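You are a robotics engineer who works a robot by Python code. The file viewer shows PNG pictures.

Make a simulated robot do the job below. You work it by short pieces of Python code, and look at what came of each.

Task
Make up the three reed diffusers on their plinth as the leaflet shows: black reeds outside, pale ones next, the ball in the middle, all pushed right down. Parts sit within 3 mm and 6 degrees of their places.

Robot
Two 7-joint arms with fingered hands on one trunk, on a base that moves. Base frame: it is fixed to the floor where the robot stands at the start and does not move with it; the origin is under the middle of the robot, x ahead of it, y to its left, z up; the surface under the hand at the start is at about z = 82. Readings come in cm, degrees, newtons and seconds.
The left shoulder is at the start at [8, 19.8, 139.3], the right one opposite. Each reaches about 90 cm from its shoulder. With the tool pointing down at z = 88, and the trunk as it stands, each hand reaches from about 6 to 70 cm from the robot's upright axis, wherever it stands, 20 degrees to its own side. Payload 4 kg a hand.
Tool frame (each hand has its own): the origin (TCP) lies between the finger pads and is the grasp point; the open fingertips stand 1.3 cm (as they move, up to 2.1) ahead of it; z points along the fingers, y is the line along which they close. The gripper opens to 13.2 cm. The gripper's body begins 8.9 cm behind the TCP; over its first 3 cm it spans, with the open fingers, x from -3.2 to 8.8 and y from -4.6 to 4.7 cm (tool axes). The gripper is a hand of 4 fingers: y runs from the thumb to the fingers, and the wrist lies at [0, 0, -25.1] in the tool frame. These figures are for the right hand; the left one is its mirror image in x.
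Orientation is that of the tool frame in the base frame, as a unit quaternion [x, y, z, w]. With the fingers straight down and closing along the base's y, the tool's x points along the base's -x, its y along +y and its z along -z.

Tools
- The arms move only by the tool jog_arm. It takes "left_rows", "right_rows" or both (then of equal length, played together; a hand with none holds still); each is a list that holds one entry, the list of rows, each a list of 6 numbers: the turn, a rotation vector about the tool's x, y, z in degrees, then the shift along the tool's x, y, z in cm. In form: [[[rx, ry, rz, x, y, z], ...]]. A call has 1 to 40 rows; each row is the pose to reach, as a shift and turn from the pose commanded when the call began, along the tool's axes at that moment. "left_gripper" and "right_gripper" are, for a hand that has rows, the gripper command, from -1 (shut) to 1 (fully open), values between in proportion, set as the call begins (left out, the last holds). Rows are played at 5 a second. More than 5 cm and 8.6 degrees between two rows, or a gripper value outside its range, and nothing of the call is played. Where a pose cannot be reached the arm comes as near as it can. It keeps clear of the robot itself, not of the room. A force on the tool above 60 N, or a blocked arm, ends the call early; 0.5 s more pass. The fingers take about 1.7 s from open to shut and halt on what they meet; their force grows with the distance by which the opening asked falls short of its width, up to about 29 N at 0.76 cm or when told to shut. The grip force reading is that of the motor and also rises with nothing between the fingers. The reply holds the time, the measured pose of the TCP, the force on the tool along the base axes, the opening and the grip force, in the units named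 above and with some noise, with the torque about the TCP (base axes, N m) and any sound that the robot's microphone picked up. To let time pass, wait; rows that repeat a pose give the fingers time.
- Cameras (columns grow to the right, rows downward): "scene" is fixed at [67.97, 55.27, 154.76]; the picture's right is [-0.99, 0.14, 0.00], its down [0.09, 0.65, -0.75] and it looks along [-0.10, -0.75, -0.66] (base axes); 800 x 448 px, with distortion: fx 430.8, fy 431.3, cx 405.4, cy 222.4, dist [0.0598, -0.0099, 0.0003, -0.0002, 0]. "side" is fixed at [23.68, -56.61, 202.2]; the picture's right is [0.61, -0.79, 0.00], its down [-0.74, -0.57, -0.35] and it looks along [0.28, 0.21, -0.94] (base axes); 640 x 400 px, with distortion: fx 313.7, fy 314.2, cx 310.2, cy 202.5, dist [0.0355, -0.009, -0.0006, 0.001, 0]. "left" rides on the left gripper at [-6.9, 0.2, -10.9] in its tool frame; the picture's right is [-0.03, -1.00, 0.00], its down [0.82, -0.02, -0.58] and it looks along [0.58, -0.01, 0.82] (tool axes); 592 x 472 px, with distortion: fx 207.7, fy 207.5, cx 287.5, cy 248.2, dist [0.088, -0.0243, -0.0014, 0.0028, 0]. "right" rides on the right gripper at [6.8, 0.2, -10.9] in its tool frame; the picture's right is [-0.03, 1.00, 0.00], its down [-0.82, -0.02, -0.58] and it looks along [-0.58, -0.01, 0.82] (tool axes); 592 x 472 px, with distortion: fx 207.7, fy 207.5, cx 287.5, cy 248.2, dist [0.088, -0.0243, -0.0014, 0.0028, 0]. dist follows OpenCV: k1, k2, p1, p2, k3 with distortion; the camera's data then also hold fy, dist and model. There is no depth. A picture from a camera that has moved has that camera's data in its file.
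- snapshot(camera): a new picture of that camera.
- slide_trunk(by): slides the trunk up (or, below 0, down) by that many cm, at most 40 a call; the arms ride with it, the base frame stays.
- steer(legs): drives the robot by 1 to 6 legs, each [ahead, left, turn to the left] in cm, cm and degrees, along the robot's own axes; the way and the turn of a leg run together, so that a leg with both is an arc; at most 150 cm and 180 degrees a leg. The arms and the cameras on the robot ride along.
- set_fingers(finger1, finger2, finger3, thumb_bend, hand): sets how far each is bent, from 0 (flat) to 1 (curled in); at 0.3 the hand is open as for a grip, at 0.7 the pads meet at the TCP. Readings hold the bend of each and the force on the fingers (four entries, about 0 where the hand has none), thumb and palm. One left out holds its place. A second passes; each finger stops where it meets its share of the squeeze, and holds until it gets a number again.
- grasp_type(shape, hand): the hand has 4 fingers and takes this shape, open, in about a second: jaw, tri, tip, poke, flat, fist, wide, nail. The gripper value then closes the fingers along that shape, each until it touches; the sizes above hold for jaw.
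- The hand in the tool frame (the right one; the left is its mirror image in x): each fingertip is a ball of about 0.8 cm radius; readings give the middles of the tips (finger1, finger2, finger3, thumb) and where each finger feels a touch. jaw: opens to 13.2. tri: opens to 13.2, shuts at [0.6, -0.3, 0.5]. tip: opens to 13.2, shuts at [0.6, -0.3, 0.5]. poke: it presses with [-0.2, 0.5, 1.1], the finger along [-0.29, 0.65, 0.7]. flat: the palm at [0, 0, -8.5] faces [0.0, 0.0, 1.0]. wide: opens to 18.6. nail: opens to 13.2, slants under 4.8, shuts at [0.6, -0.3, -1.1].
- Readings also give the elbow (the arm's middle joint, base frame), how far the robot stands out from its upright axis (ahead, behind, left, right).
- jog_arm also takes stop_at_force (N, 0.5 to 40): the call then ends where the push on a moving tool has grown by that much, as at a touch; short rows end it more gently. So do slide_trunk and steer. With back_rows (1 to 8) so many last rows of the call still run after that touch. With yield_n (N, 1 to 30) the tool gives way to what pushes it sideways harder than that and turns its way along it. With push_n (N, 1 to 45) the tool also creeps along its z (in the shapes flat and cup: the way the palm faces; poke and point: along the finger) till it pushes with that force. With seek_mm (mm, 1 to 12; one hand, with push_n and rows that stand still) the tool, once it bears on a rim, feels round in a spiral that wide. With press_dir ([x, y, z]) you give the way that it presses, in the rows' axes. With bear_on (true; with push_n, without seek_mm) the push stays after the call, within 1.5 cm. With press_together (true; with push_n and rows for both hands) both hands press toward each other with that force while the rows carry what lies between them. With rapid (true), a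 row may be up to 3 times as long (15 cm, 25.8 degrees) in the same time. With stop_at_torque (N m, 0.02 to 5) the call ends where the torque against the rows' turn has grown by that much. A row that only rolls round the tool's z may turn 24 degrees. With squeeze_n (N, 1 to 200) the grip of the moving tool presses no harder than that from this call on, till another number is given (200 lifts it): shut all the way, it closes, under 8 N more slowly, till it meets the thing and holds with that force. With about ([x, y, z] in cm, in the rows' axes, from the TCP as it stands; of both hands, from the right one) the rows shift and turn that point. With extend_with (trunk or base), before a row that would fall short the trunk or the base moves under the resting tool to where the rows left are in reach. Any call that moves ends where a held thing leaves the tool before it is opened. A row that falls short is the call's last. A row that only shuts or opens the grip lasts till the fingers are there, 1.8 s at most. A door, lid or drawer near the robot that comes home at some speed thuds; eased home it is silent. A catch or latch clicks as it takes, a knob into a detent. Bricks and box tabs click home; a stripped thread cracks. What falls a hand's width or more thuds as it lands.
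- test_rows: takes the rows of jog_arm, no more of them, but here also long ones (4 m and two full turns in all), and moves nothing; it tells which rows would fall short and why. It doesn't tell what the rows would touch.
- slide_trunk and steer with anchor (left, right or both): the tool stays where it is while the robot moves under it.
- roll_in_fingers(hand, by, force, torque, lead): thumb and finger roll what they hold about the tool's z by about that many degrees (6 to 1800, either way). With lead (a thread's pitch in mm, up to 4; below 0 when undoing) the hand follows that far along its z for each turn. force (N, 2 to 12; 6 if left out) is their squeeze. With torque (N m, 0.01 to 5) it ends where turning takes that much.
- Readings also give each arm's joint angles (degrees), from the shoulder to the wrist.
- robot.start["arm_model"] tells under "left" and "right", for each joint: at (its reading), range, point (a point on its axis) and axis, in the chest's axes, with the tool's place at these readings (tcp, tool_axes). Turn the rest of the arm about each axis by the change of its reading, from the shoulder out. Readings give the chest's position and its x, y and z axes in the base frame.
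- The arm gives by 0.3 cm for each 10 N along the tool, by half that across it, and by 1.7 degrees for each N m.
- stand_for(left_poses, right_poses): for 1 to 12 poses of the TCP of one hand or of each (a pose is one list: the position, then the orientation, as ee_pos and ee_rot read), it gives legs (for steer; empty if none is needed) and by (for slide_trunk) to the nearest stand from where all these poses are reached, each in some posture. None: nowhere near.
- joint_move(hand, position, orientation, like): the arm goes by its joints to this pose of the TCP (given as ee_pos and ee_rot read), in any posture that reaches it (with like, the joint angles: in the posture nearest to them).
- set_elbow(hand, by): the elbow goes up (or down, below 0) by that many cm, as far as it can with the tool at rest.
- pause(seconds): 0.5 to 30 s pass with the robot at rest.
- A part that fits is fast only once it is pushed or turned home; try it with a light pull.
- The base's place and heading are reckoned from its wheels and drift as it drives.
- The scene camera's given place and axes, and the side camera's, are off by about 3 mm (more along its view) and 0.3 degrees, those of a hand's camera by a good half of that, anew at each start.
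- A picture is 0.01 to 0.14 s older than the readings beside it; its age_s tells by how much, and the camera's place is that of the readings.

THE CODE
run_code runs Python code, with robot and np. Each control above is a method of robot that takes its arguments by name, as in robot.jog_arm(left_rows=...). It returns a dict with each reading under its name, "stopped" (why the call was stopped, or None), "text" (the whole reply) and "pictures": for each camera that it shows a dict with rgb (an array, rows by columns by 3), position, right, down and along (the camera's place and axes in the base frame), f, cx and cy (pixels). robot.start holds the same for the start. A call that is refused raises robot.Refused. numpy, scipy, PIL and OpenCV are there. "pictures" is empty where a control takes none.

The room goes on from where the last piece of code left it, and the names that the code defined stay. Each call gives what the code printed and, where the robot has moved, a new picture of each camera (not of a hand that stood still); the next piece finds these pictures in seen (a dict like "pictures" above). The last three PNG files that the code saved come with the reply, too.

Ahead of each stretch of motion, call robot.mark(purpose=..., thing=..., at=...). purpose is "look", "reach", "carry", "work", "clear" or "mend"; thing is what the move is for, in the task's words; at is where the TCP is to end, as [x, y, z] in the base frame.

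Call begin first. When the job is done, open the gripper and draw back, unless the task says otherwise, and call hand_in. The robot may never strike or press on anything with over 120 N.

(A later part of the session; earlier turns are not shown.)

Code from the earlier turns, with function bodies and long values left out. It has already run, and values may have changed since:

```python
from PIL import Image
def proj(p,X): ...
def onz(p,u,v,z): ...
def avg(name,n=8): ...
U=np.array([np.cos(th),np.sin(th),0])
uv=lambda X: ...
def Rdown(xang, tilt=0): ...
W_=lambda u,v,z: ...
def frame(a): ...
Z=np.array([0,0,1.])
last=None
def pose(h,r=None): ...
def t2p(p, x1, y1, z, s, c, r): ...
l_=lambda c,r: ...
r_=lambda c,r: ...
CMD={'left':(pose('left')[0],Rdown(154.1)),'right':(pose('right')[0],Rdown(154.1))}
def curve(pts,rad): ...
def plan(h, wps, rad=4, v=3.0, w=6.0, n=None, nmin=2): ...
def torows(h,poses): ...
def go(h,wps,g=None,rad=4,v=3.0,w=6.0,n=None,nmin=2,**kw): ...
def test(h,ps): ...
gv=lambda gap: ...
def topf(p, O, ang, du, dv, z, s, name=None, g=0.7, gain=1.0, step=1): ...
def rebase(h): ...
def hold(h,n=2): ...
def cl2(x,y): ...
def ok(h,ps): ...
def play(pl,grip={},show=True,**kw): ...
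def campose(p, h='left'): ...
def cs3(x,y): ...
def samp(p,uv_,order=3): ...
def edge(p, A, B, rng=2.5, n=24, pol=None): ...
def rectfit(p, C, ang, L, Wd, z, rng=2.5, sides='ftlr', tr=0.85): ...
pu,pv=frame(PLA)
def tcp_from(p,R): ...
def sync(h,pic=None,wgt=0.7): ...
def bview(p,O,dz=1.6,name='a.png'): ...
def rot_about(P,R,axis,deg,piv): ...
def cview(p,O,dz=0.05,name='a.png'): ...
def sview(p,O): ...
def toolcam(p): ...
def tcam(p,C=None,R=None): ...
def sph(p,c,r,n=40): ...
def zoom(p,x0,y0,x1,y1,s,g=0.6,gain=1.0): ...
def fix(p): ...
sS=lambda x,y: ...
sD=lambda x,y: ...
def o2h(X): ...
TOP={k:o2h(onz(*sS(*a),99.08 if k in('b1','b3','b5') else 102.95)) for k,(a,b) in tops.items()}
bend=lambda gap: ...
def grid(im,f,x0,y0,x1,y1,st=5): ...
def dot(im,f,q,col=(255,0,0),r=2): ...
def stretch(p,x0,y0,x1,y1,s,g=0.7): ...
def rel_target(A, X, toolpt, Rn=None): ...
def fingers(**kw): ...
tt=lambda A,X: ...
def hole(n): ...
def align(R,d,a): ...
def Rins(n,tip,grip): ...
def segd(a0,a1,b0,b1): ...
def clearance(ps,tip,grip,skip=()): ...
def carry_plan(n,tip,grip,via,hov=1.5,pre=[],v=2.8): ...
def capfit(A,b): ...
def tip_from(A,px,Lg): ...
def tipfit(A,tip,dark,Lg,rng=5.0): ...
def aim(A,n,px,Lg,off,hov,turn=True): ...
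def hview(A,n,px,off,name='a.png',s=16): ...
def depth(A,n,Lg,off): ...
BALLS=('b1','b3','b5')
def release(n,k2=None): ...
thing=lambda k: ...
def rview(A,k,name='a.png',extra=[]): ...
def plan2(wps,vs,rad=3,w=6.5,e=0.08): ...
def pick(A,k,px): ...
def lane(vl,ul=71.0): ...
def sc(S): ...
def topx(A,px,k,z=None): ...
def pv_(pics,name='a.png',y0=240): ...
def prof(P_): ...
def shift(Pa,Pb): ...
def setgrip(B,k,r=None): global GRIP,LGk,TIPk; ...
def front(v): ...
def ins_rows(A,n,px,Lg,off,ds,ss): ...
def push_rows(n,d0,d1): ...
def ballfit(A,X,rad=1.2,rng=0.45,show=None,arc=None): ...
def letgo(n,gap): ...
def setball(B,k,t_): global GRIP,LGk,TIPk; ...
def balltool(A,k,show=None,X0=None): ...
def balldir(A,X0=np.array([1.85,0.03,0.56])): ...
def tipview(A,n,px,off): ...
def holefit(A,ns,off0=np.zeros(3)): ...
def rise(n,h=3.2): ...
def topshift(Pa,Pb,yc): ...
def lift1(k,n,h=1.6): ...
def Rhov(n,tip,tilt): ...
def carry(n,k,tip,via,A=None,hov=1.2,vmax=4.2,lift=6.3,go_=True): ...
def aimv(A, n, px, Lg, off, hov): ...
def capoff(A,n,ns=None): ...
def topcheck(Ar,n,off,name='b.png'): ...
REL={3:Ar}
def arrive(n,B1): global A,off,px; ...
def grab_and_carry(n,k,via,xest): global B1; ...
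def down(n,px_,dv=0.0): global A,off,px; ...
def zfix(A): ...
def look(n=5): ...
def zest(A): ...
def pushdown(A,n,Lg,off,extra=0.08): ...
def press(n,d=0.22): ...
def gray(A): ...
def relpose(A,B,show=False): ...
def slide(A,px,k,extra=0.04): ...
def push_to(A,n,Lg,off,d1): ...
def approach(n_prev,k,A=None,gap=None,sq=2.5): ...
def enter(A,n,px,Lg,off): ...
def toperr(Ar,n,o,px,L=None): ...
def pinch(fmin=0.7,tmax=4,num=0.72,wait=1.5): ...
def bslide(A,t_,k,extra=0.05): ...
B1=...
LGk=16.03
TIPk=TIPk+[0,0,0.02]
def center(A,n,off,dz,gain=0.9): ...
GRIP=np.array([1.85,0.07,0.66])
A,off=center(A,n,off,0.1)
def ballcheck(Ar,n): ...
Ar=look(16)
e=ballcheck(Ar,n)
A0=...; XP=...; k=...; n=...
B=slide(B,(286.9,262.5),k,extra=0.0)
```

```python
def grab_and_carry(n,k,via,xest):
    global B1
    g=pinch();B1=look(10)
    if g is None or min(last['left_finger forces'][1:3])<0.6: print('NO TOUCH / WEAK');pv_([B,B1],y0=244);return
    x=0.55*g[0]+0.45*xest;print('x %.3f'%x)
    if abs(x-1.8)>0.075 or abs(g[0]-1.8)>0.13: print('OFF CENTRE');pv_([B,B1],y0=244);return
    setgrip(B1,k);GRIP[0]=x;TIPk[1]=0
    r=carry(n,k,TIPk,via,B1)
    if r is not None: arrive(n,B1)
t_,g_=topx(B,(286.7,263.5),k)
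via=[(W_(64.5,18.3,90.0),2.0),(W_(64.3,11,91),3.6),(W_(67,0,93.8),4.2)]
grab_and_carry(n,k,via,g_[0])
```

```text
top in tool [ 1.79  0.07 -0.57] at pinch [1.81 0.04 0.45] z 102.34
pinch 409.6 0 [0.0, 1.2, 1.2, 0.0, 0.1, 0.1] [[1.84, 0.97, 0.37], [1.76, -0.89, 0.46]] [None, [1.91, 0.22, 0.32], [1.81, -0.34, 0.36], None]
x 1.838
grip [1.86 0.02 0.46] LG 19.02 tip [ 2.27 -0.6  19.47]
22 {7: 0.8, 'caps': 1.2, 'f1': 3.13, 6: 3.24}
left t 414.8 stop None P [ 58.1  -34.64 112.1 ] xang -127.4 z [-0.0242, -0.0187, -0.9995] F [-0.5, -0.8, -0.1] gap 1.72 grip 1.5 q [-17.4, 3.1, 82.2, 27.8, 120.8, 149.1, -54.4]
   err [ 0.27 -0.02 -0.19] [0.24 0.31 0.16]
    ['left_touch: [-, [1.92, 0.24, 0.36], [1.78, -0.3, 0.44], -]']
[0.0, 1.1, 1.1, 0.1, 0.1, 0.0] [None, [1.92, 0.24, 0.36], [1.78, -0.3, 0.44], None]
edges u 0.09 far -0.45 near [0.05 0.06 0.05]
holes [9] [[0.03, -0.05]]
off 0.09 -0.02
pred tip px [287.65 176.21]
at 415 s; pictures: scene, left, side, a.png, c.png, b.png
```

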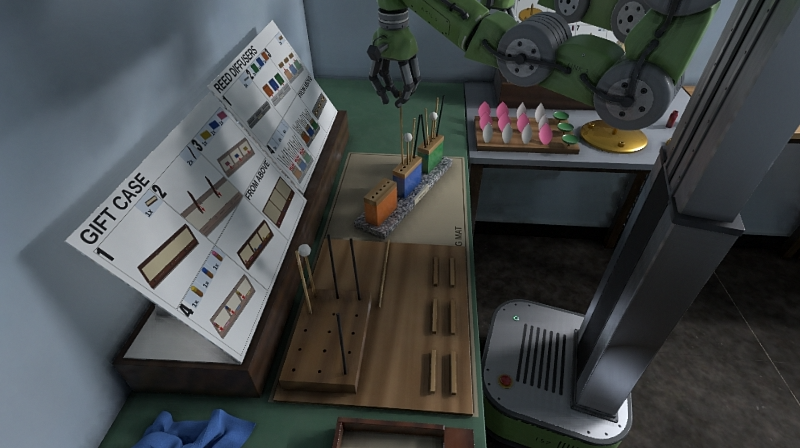

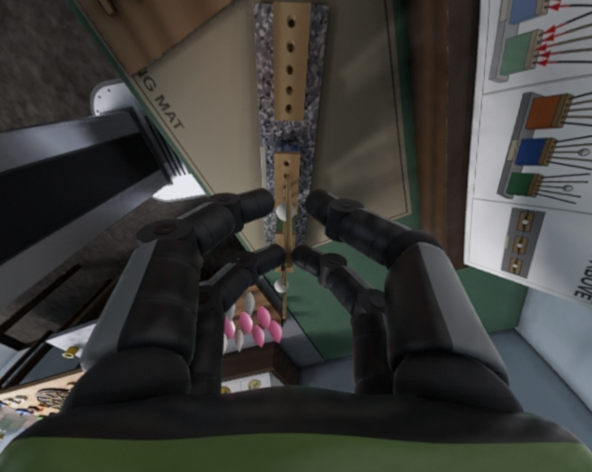

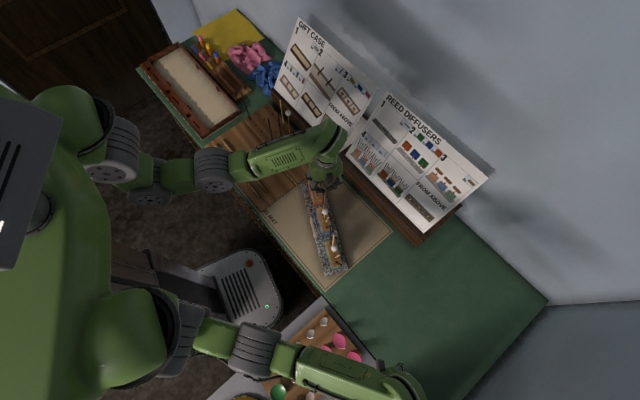

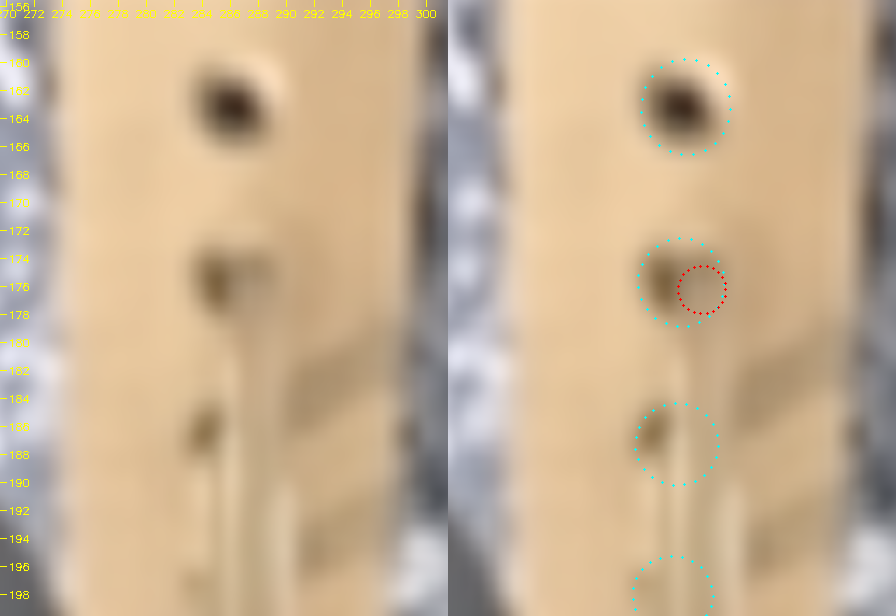

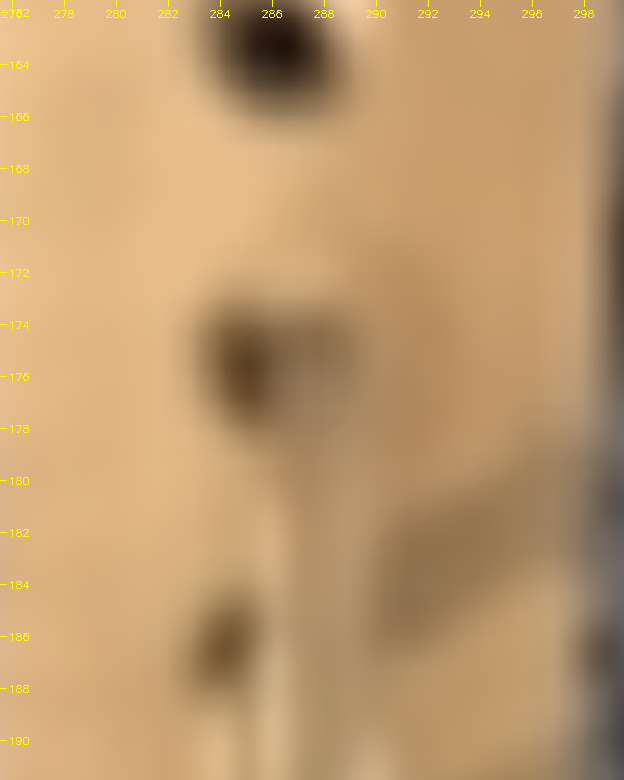

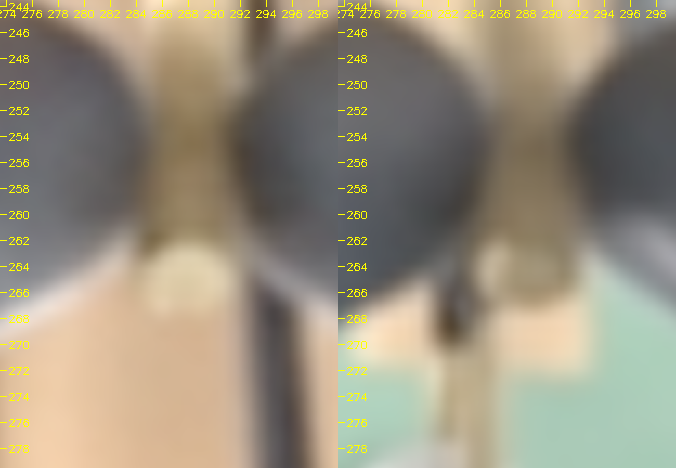

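```python
GRIP[:2]=[1.85,-0.03]
down(n,(287.5,175.0))
```

```text
tip tool [ 2.11  0.03 19.48] height 1.01 lateral u 0.18 v 0.39 tilt u 0.6 v 2.5
[0.0, 1.1, 1.1, 0.0, 0.0, 0.1] [None, [1.94, 0.19, 0.38], [1.78, -0.32, 0.35], None]
edges u 0.04 far -0.52 near [0.02 0.06 0.05]
holes [9] [[-0.02, -0.07]]
off 0.05 -0.04
tip tool [ 2.11  0.03 19.48] height 0.60 lateral u -0.00 v -0.00 tilt u 0.6 v 2.5
at 416 s; pictures: scene, left, side, a.png, c.png
```

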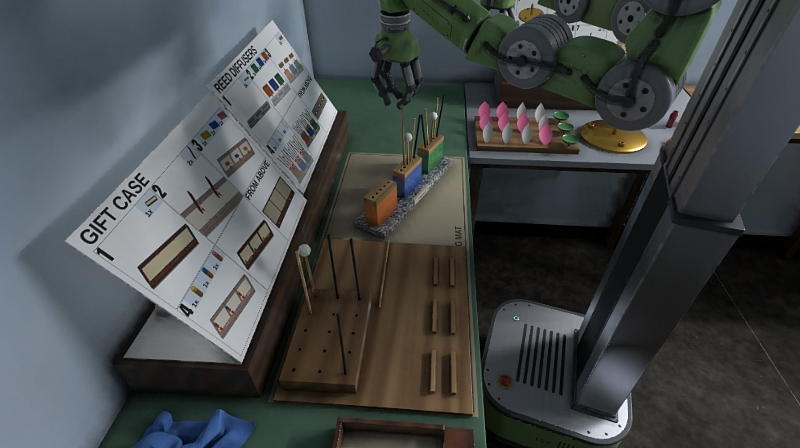

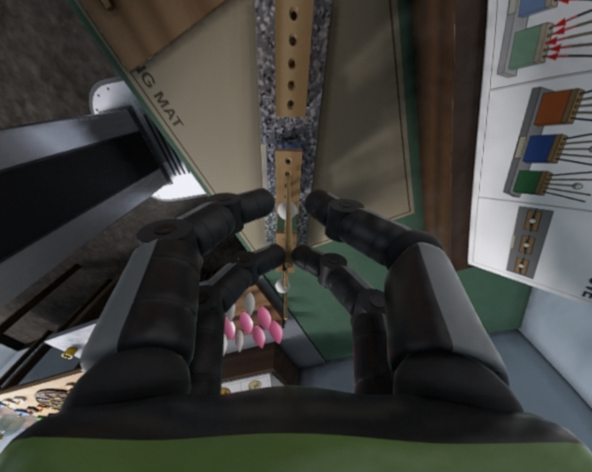

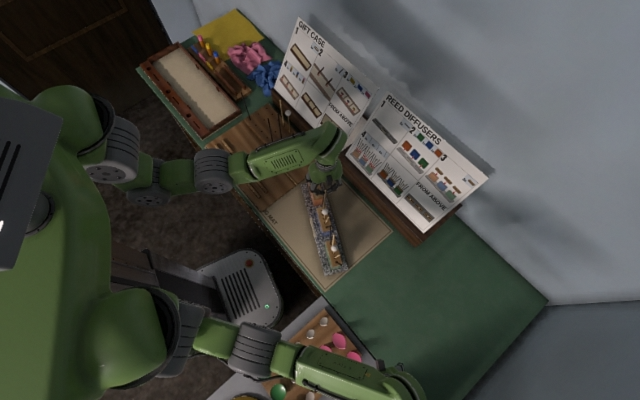

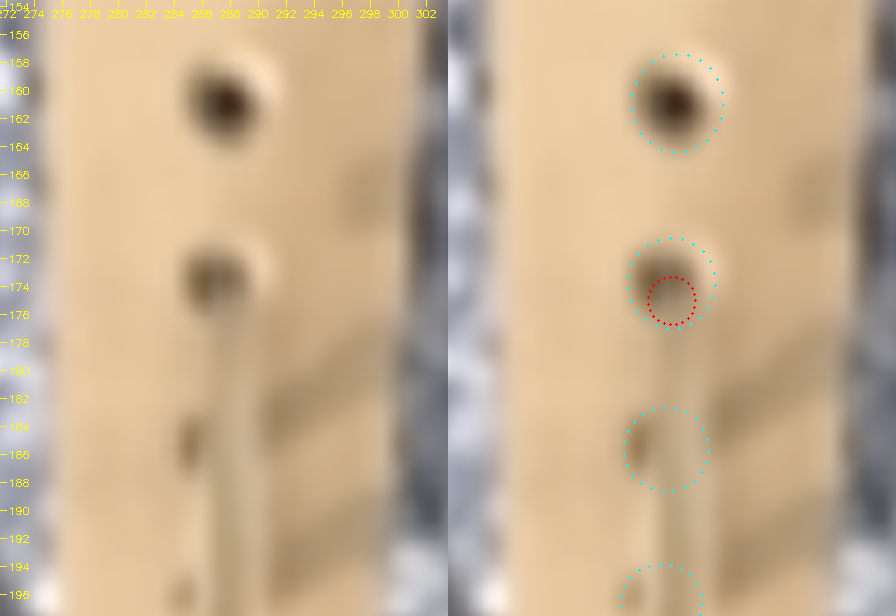

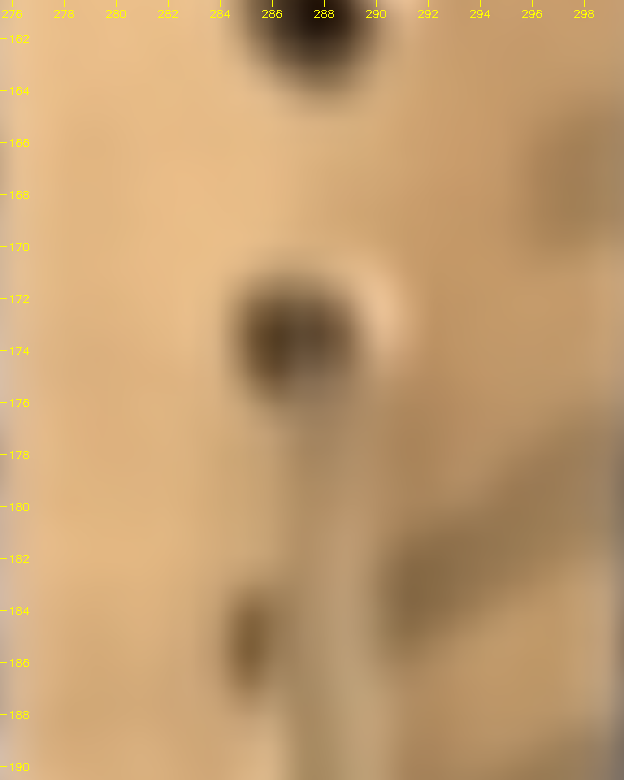

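```python
px=np.array([287.9,175.3])
Aprev=A;A,off=enter(A,n,px,LGk,off);pv_([Aprev,A],'b.png',y0=244)
```

```text
None [0.0, 1.1, 1.1, 0.1, 0.1, 0.0] [None, [1.91, 0.28, 0.37], [1.83, -0.27, 0.4], None]
edges u 0.03 far 0.37 near [0.16 0.16 0.15]
holes [9] [[-0.02, 0.03]]
off 0.04 0.06
depth 1.60 grip lateral u 0.00 t 0.03
at 417 s; pictures: scene, left, side, a.png, b.png
```

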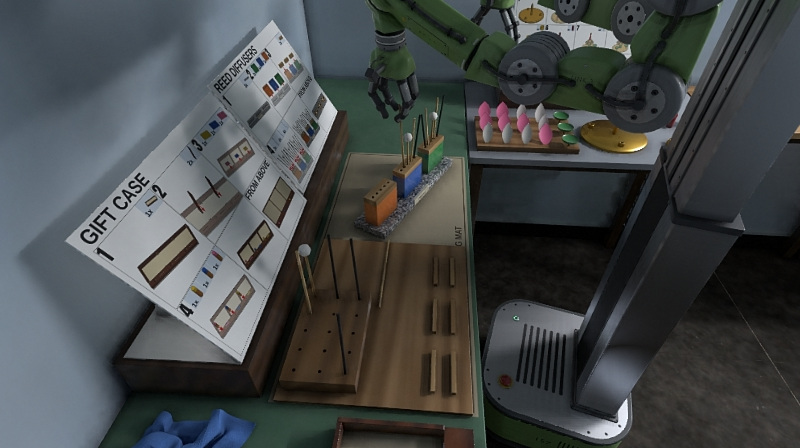

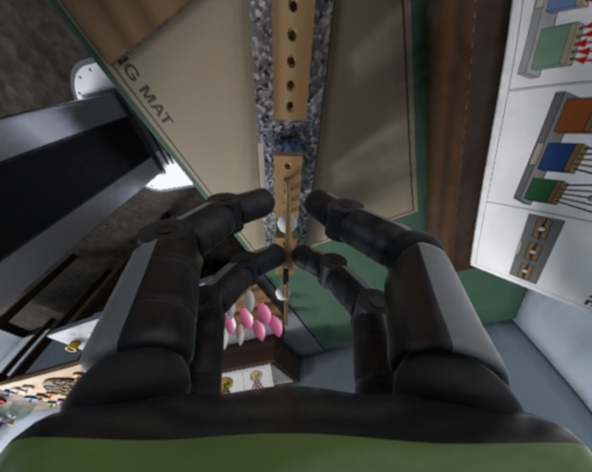

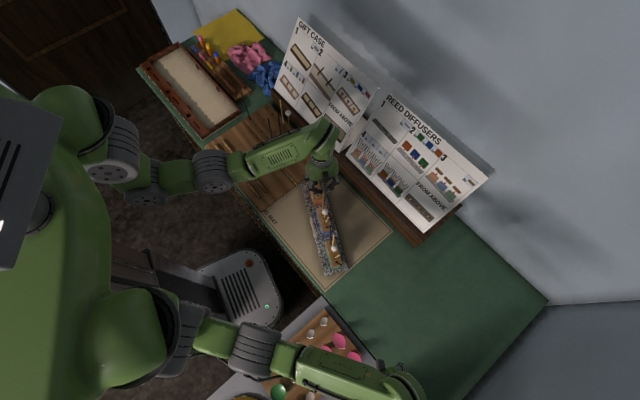

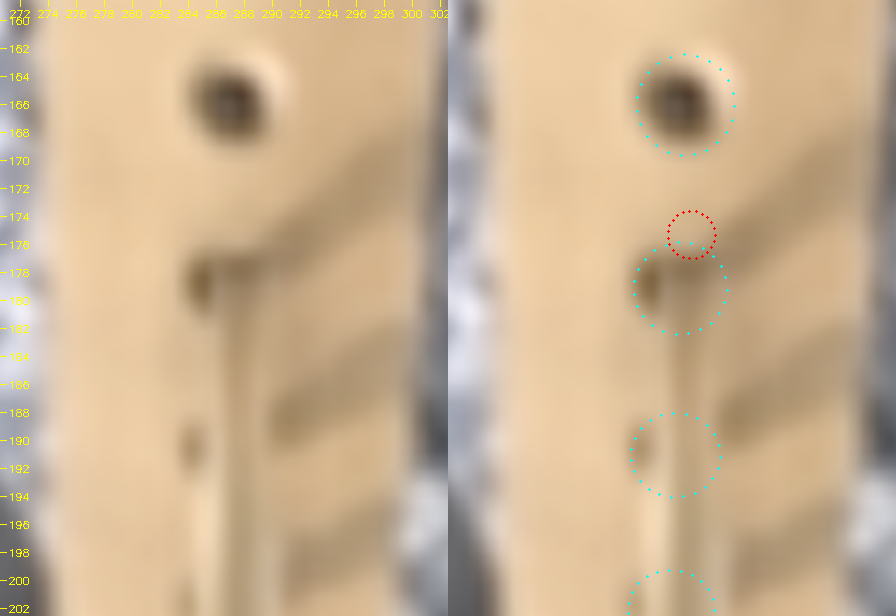

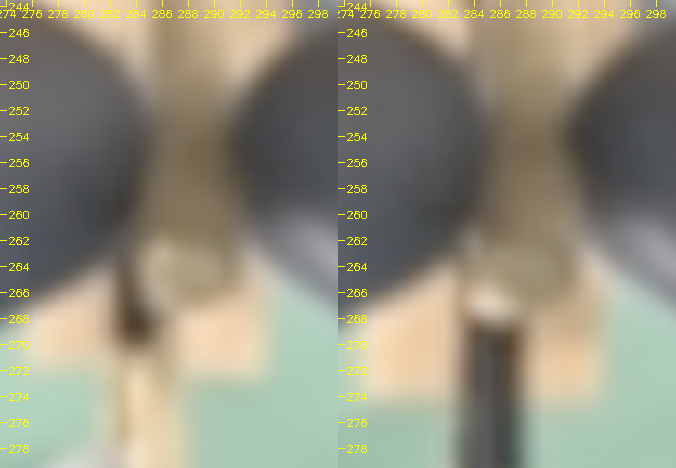

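```python
Aprev=A;A,off,d_=pushdown(A,n,LGk,off,extra=0.08);pv_([Aprev,A],'b.png',y0=244)
```

```text
None [0.0, 1.1, 1.1, 0.0, 0.0, 0.0] [None, [1.88, 0.25, 0.5], [1.76, -0.32, 0.41], None] [0.6, 0.4, 0.3]
edges u -0.01 far 0.03 near [0.12 0.11 0.1 ]
holes [9] [[-0.13, -0.04]]
off -0.03 -0.01
depth 8.40 grip lateral u -0.10 t 0.03
at 421 s; pictures: scene, left, side, b.png
```

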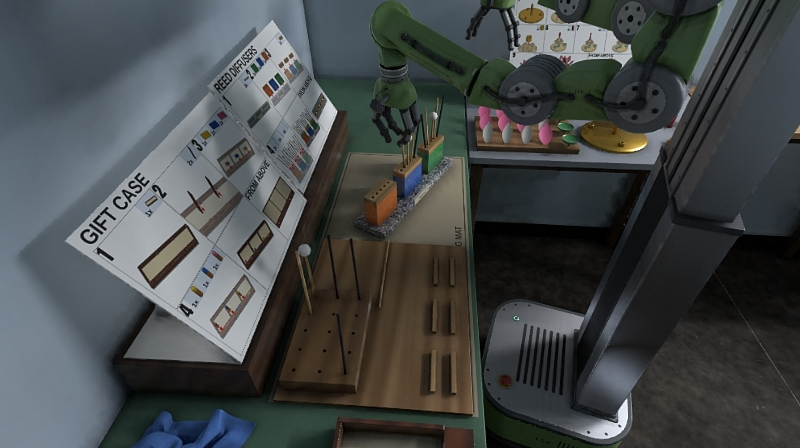

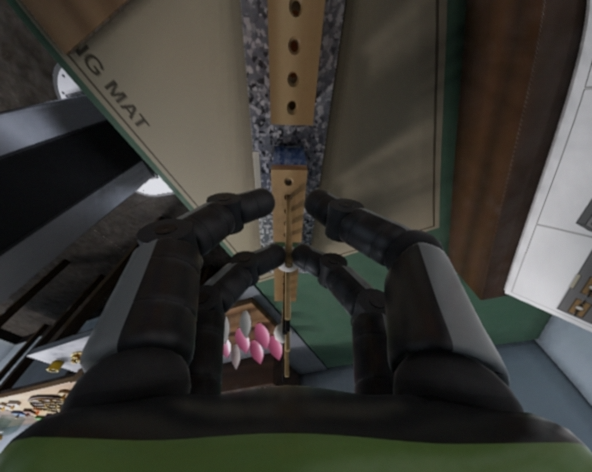

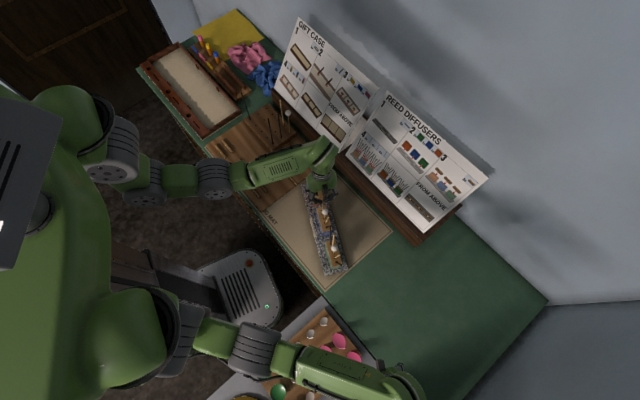

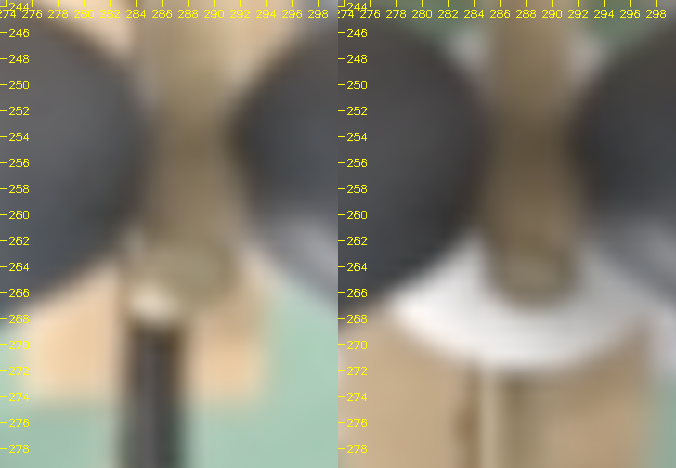

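```python
letgo(n,1.6);Ar=look(10);o=capoff(Ar,n);topcheck(Ar,n,o);REL[n]=Ar
S13=sc(avg('scene',8));ims=[];ims2=[]
for k_ in ['f1','m1','b2','f5']:
    q=proj(B,TOP[k_]);a_,b_=round(q[0]-15),round(q[1]-15)
    if 0<a_<560 and 0<b_<440:
        im,f=stretch(B,a_,b_,a_+30,b_+30,9);grid(im,f,a_,b_,a_+30,b_+30,4);dot(im,f,q)
    else: im=np.zeros((270,270,3),np.uint8)
    ims.append(im)
    q=proj(S13,TOP[k_]);a_,b_=round(q[0]-9),round(q[1]-9)
    im,f=stretch(S13,a_,b_,a_+18,b_+18,15);grid(im,f,a_,b_,a_+18,b_+18,2);dot(im,f,q);ims2.append(im)
Image.fromarray(np.vstack([np.hstack(ims),np.hstack(ims2)])).save('a.png')
```

```text
let go 421.5 1.37 [0.0, 0.1, 0.1, 0.1, 0.1, 0.0] None
edges u -0.01 far 0.03 near [0.12 0.11 0.1 ]
holes [9] [[-0.13, -0.04]]
off -0.03 -0.01
model top px [290.18 265.22]
at 421 s; pictures: scene, left, side, b.png, a.png
```

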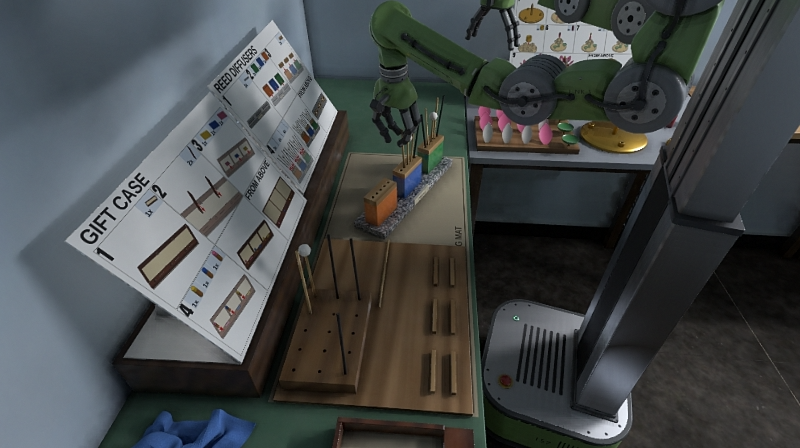

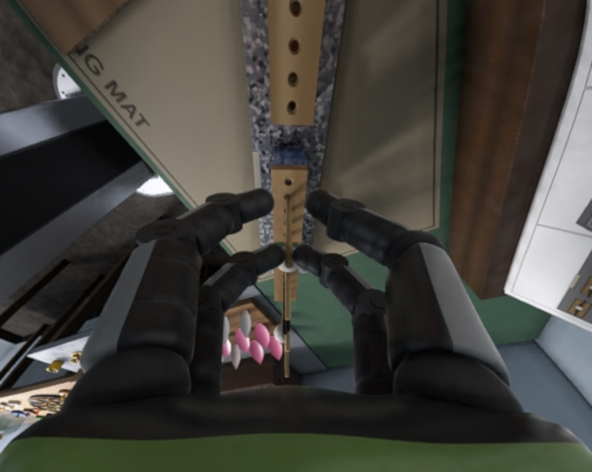

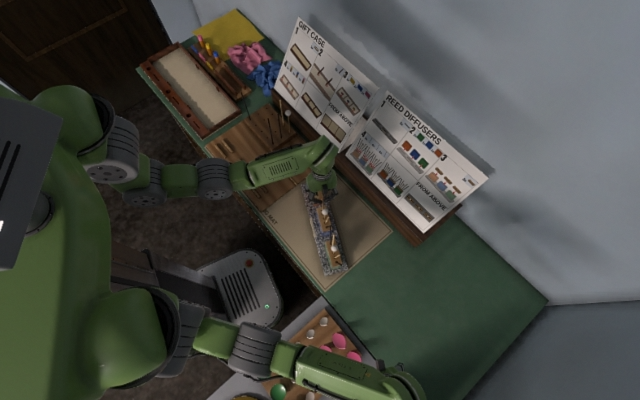

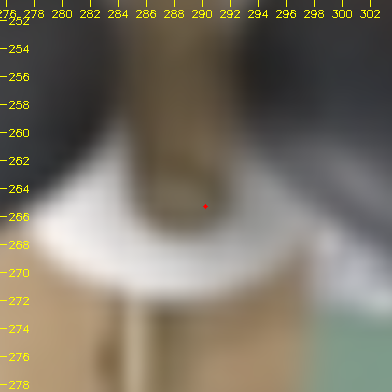

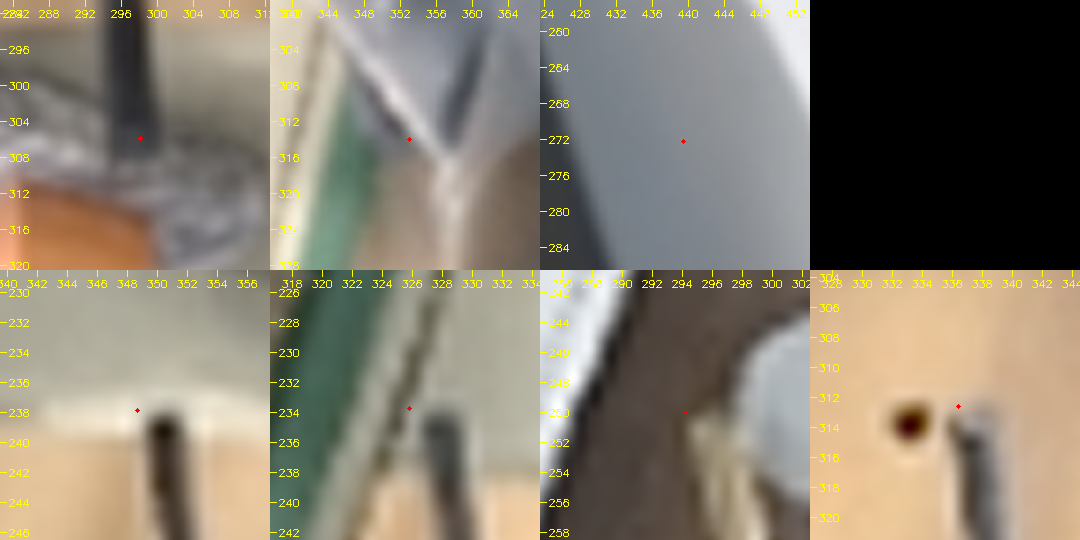

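```python
def approach(n_prev,k,A=None,gap=None,sq=2.5,xa=-102.4):
    if A is not None: CMD['left']=(0.5*(A['tcp']+pose('left')[0]),CMD['left'][1])
    P,R=CMD['left'];a=hole(n_prev)[1];ball=k in BALLS;Rk=Rdown(xa);Vk=-Rk[:,0]
    E=TOP[k]+(XP-0.75)*Vk+(0.55 if ball else -0.65)*Z+0.25*U;q=uv(E)
    up=P+a*max(106.8-P[2],0.8)/a[2]
    mid=W_(70,min(0,q[1]-12),108)
    wps=[(up,R),(mid,Rdown(xa-8)),(np.r_[E[:2],107.4]-1.6*Vk,Rk),(E-0.9*Vk+1.6*Z,Rk),(E-0.8*Vk,Rk),(E,Rk)]
    ps=plan2(wps,[2.0,3.0,4.3,2.8,1.5,0.7,0.6],rad=2.5,e=0.08)
    robot.mark(purpose='reach',thing=thing(k),at=[float(x) for x in E+0.75*Vk-0.25*U])
    if ok('left',ps): return play({'left':ps},{'left':gv(gap or (3.2 if ball else 1.6))},squeeze_n=7 if ball else sq)
TOP['f1']=onz(B,297.3,305.8,102.91);print(uv(TOP['f1']))
n=9;k='f1'
r=approach(8,k,Ar,xa=-88.4)
A0=look(10);rview(A0,k);print(A0['tcp'],last['left_fingertips'],last.get('left_touch'))
```

```text
[ 68.22  15.51 102.91]
left t 426.0 stop None P [ 69.94   1.61 102.14] xang -88.2 z [-0.0015, 0.0042, -1.0] F [0.2, 0.9, -0.5] gap 1.51 grip 0.2 q [29.7, -4.2, 69.6, 39.7, 130.8, 133.1, -51.1]
   err [-0.23  0.13 -0.12] [0.24 0.08 0.18]
top px [287.26 257.71]
[ 69.97   1.62 102.09] [[-1.81, 1.63, 0.47], [1.77, 1.59, 0.41], [1.81, -1.5, 0.44], [-1.95, -1.69, 0.56]] None
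at 426 s; pictures: scene, left, side, a.png
```

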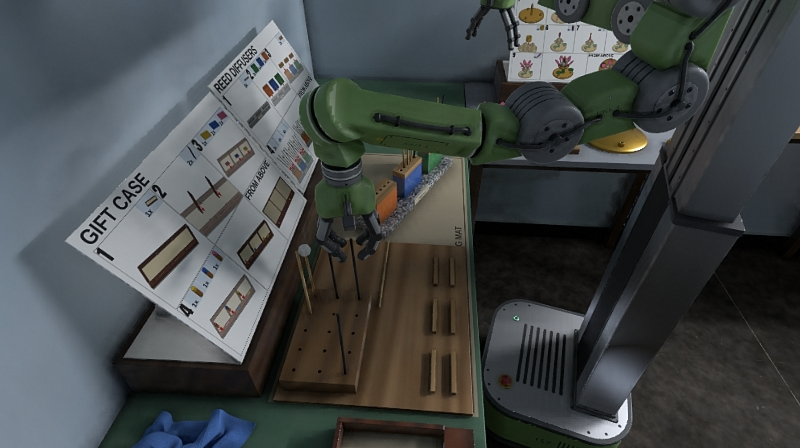

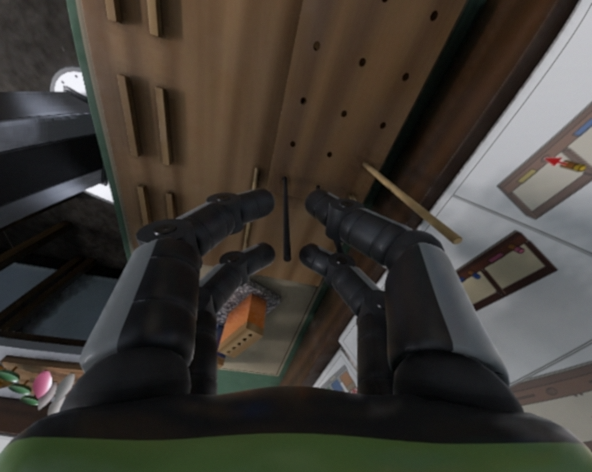

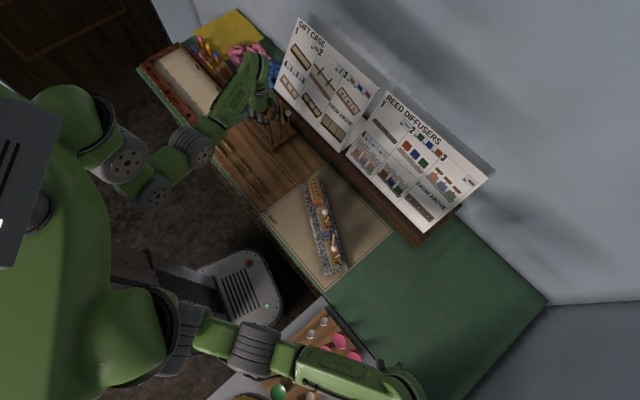

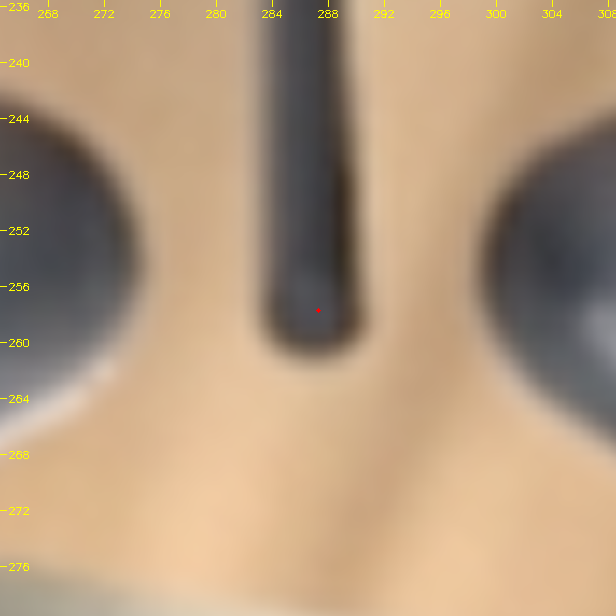

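```python
B=slide(A0,(287.0,258.5),k,extra=0.07)
```

```text
top in tool [ 1.18  0.07 -0.82] at pinch [1.21 0.09 0.45] z 102.09
n 36 med res 0.09 dcam [-0.02 -0.01  0.03] rot [-0.05 -0.06  0.1 ] sd z 0.015
z chained 102.18 read 102.14
z 102.16 target px [287.57 265.13]
at 427 s; pictures: scene, left, side, a.png
```

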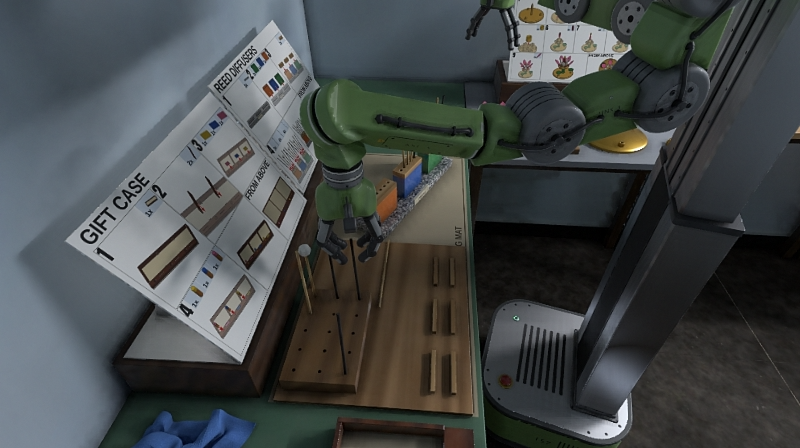

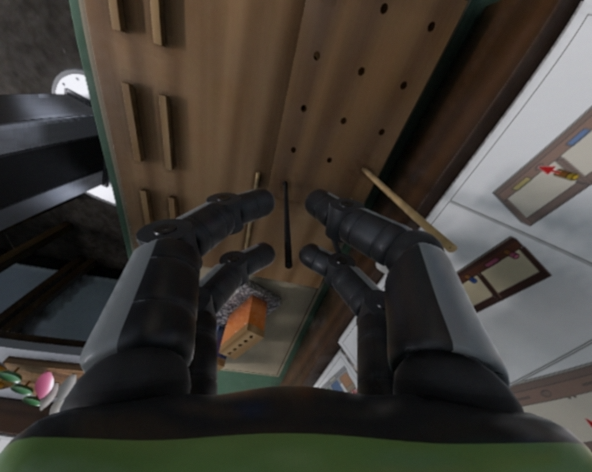

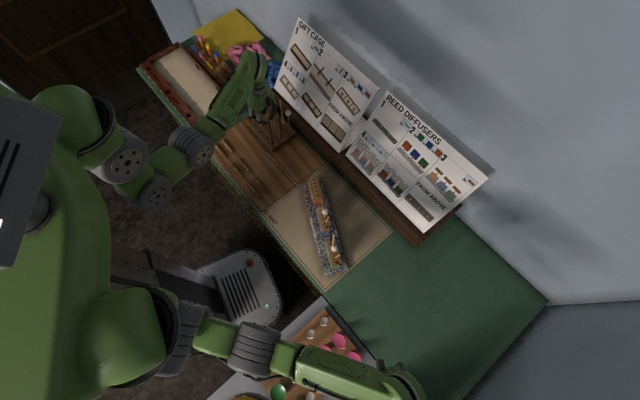

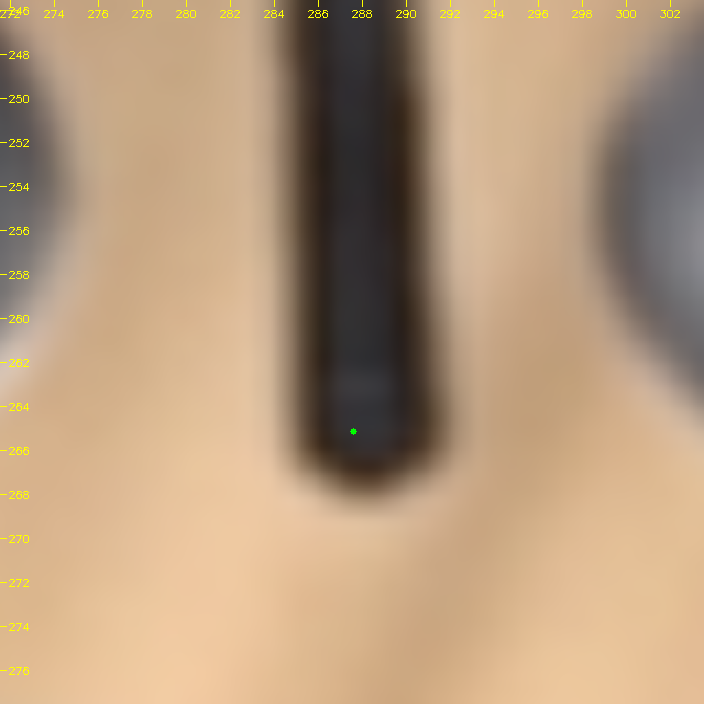

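```python
t_,g_=topx(B,(288.3,265.3),k)
via=[(W_(68.0,10,91),3.2),(W_(68,0,93.8),4.2)]
grab_and_carry(n,k,via,g_[0])
```

```text
top in tool [ 1.78 -0.03 -0.75] at pinch [ 1.81 -0.01  0.45] z 102.16
pinch 429.7 0 [0.0, 1.1, 1.1, 0.1, 0.0, 0.0] [[1.85, 1.01, 0.37], [1.77, -0.89, 0.4]] [None, [1.82, 0.28, 0.56], [1.83, -0.23, 0.48], None]
x 1.816
grip [1.83 0.02 0.46] LG 18.80 tip [ 2.31  0.24 19.25]
21 {8: 0.83, 'caps': 1.2, 7: 2.67, 'm1': 3.68}
left t 434.9 stop None P [ 59.61 -32.77 112.19] xang -127.3 z [-0.0314, -0.0401, -0.9987] F [0.0, 0.5, -0.7] gap 1.77 grip 1.2 q [-14.0, 2.4, 81.9, 29.9, 120.5, 151.0, -58.8]
   err [0.45 0.12 0.19] [ 0.04 -0.06  0.27]
    ['left_touch: [-, [1.98, 0.33, 0.46], [1.94, -0.25, 0.44], -]']
[0.0, 1.0, 1.0, 0.1, 0.1, 0.0] [None, [1.98, 0.33, 0.46], [1.94, -0.25, 0.44], None]
edges u 0.05 far -0.08 near [0.21 0.21 0.19]
off 0.05 0.21
pred tip px [287.65 176.98]
fit [288.26 174.88]
at 435 s; pictures: scene, left, side, a.png, c.png, b.png
```

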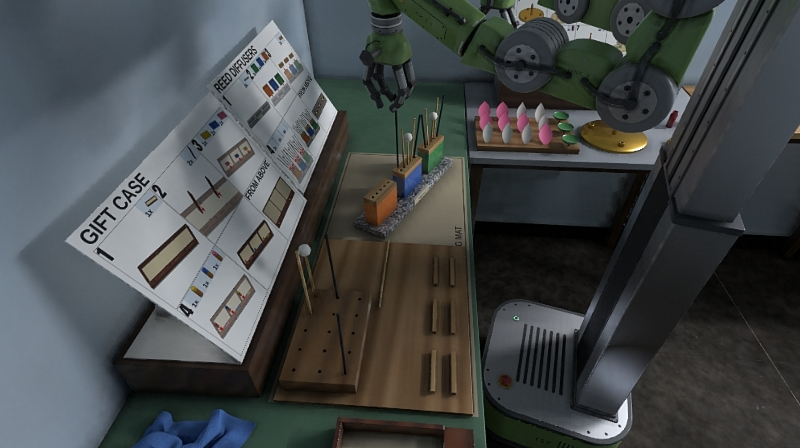

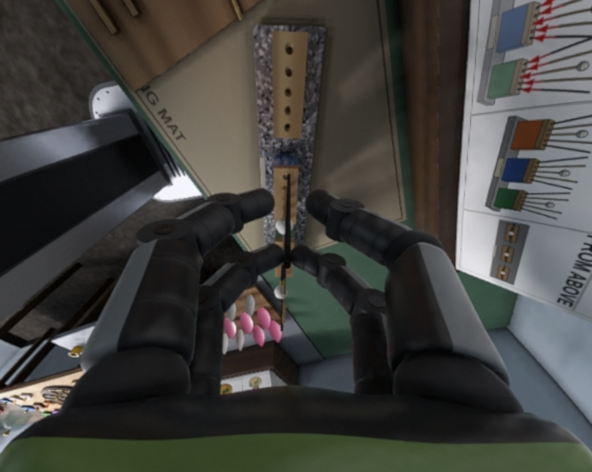

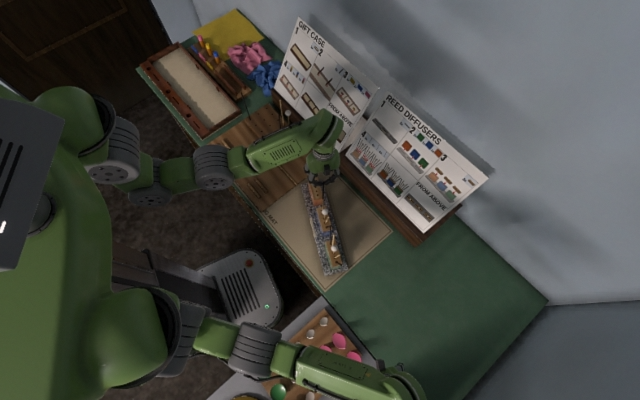

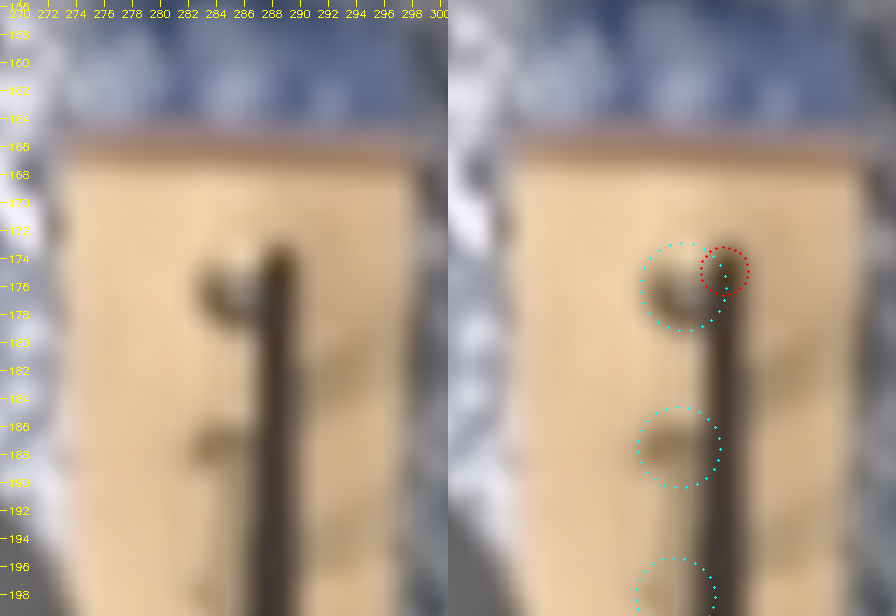

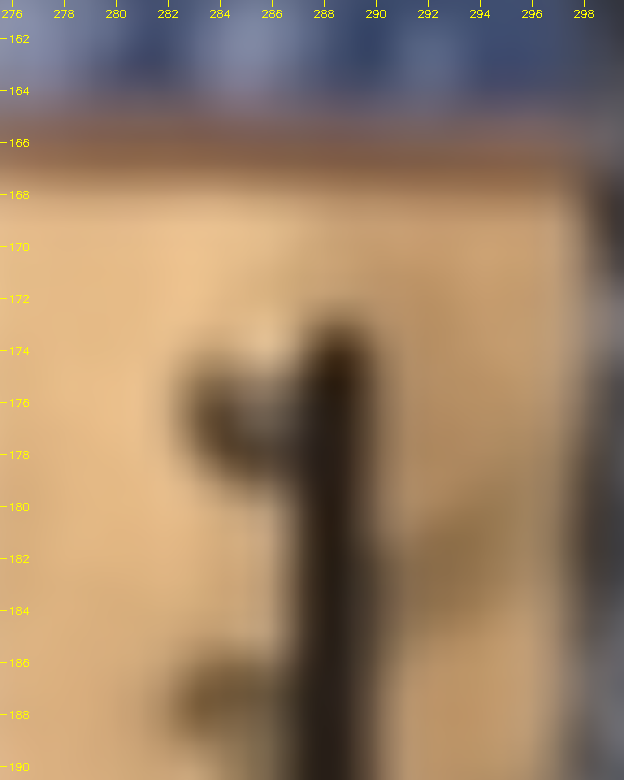

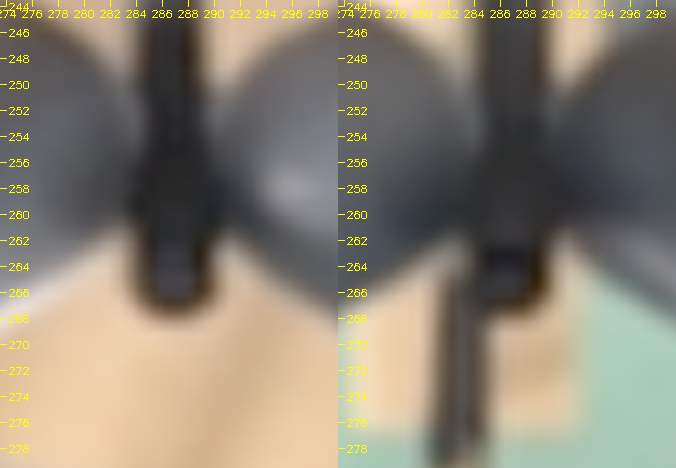

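```python
GRIP[0]=1.87
down(n,(288.4,174.6),-0.05)
```

```text
tip tool [ 1.99 -0.1  19.26] height 1.34 lateral u 0.44 v 0.65 tilt u -0.3 v 3.1
[0.0, 1.0, 1.0, 0.0, 0.0, 0.1] [None, [1.87, 0.29, 0.41], [2.01, -0.18, 0.44], None]
edges u 0.01 far 0.89 near [0.39 0.13 0.15]
off 0.01 0.15
tip tool [ 1.99 -0.1  19.26] height 0.33 lateral u -0.01 v -0.14 tilt u -0.3 v 3.3
at 436 s; pictures: scene, left, side, a.png, c.png
```

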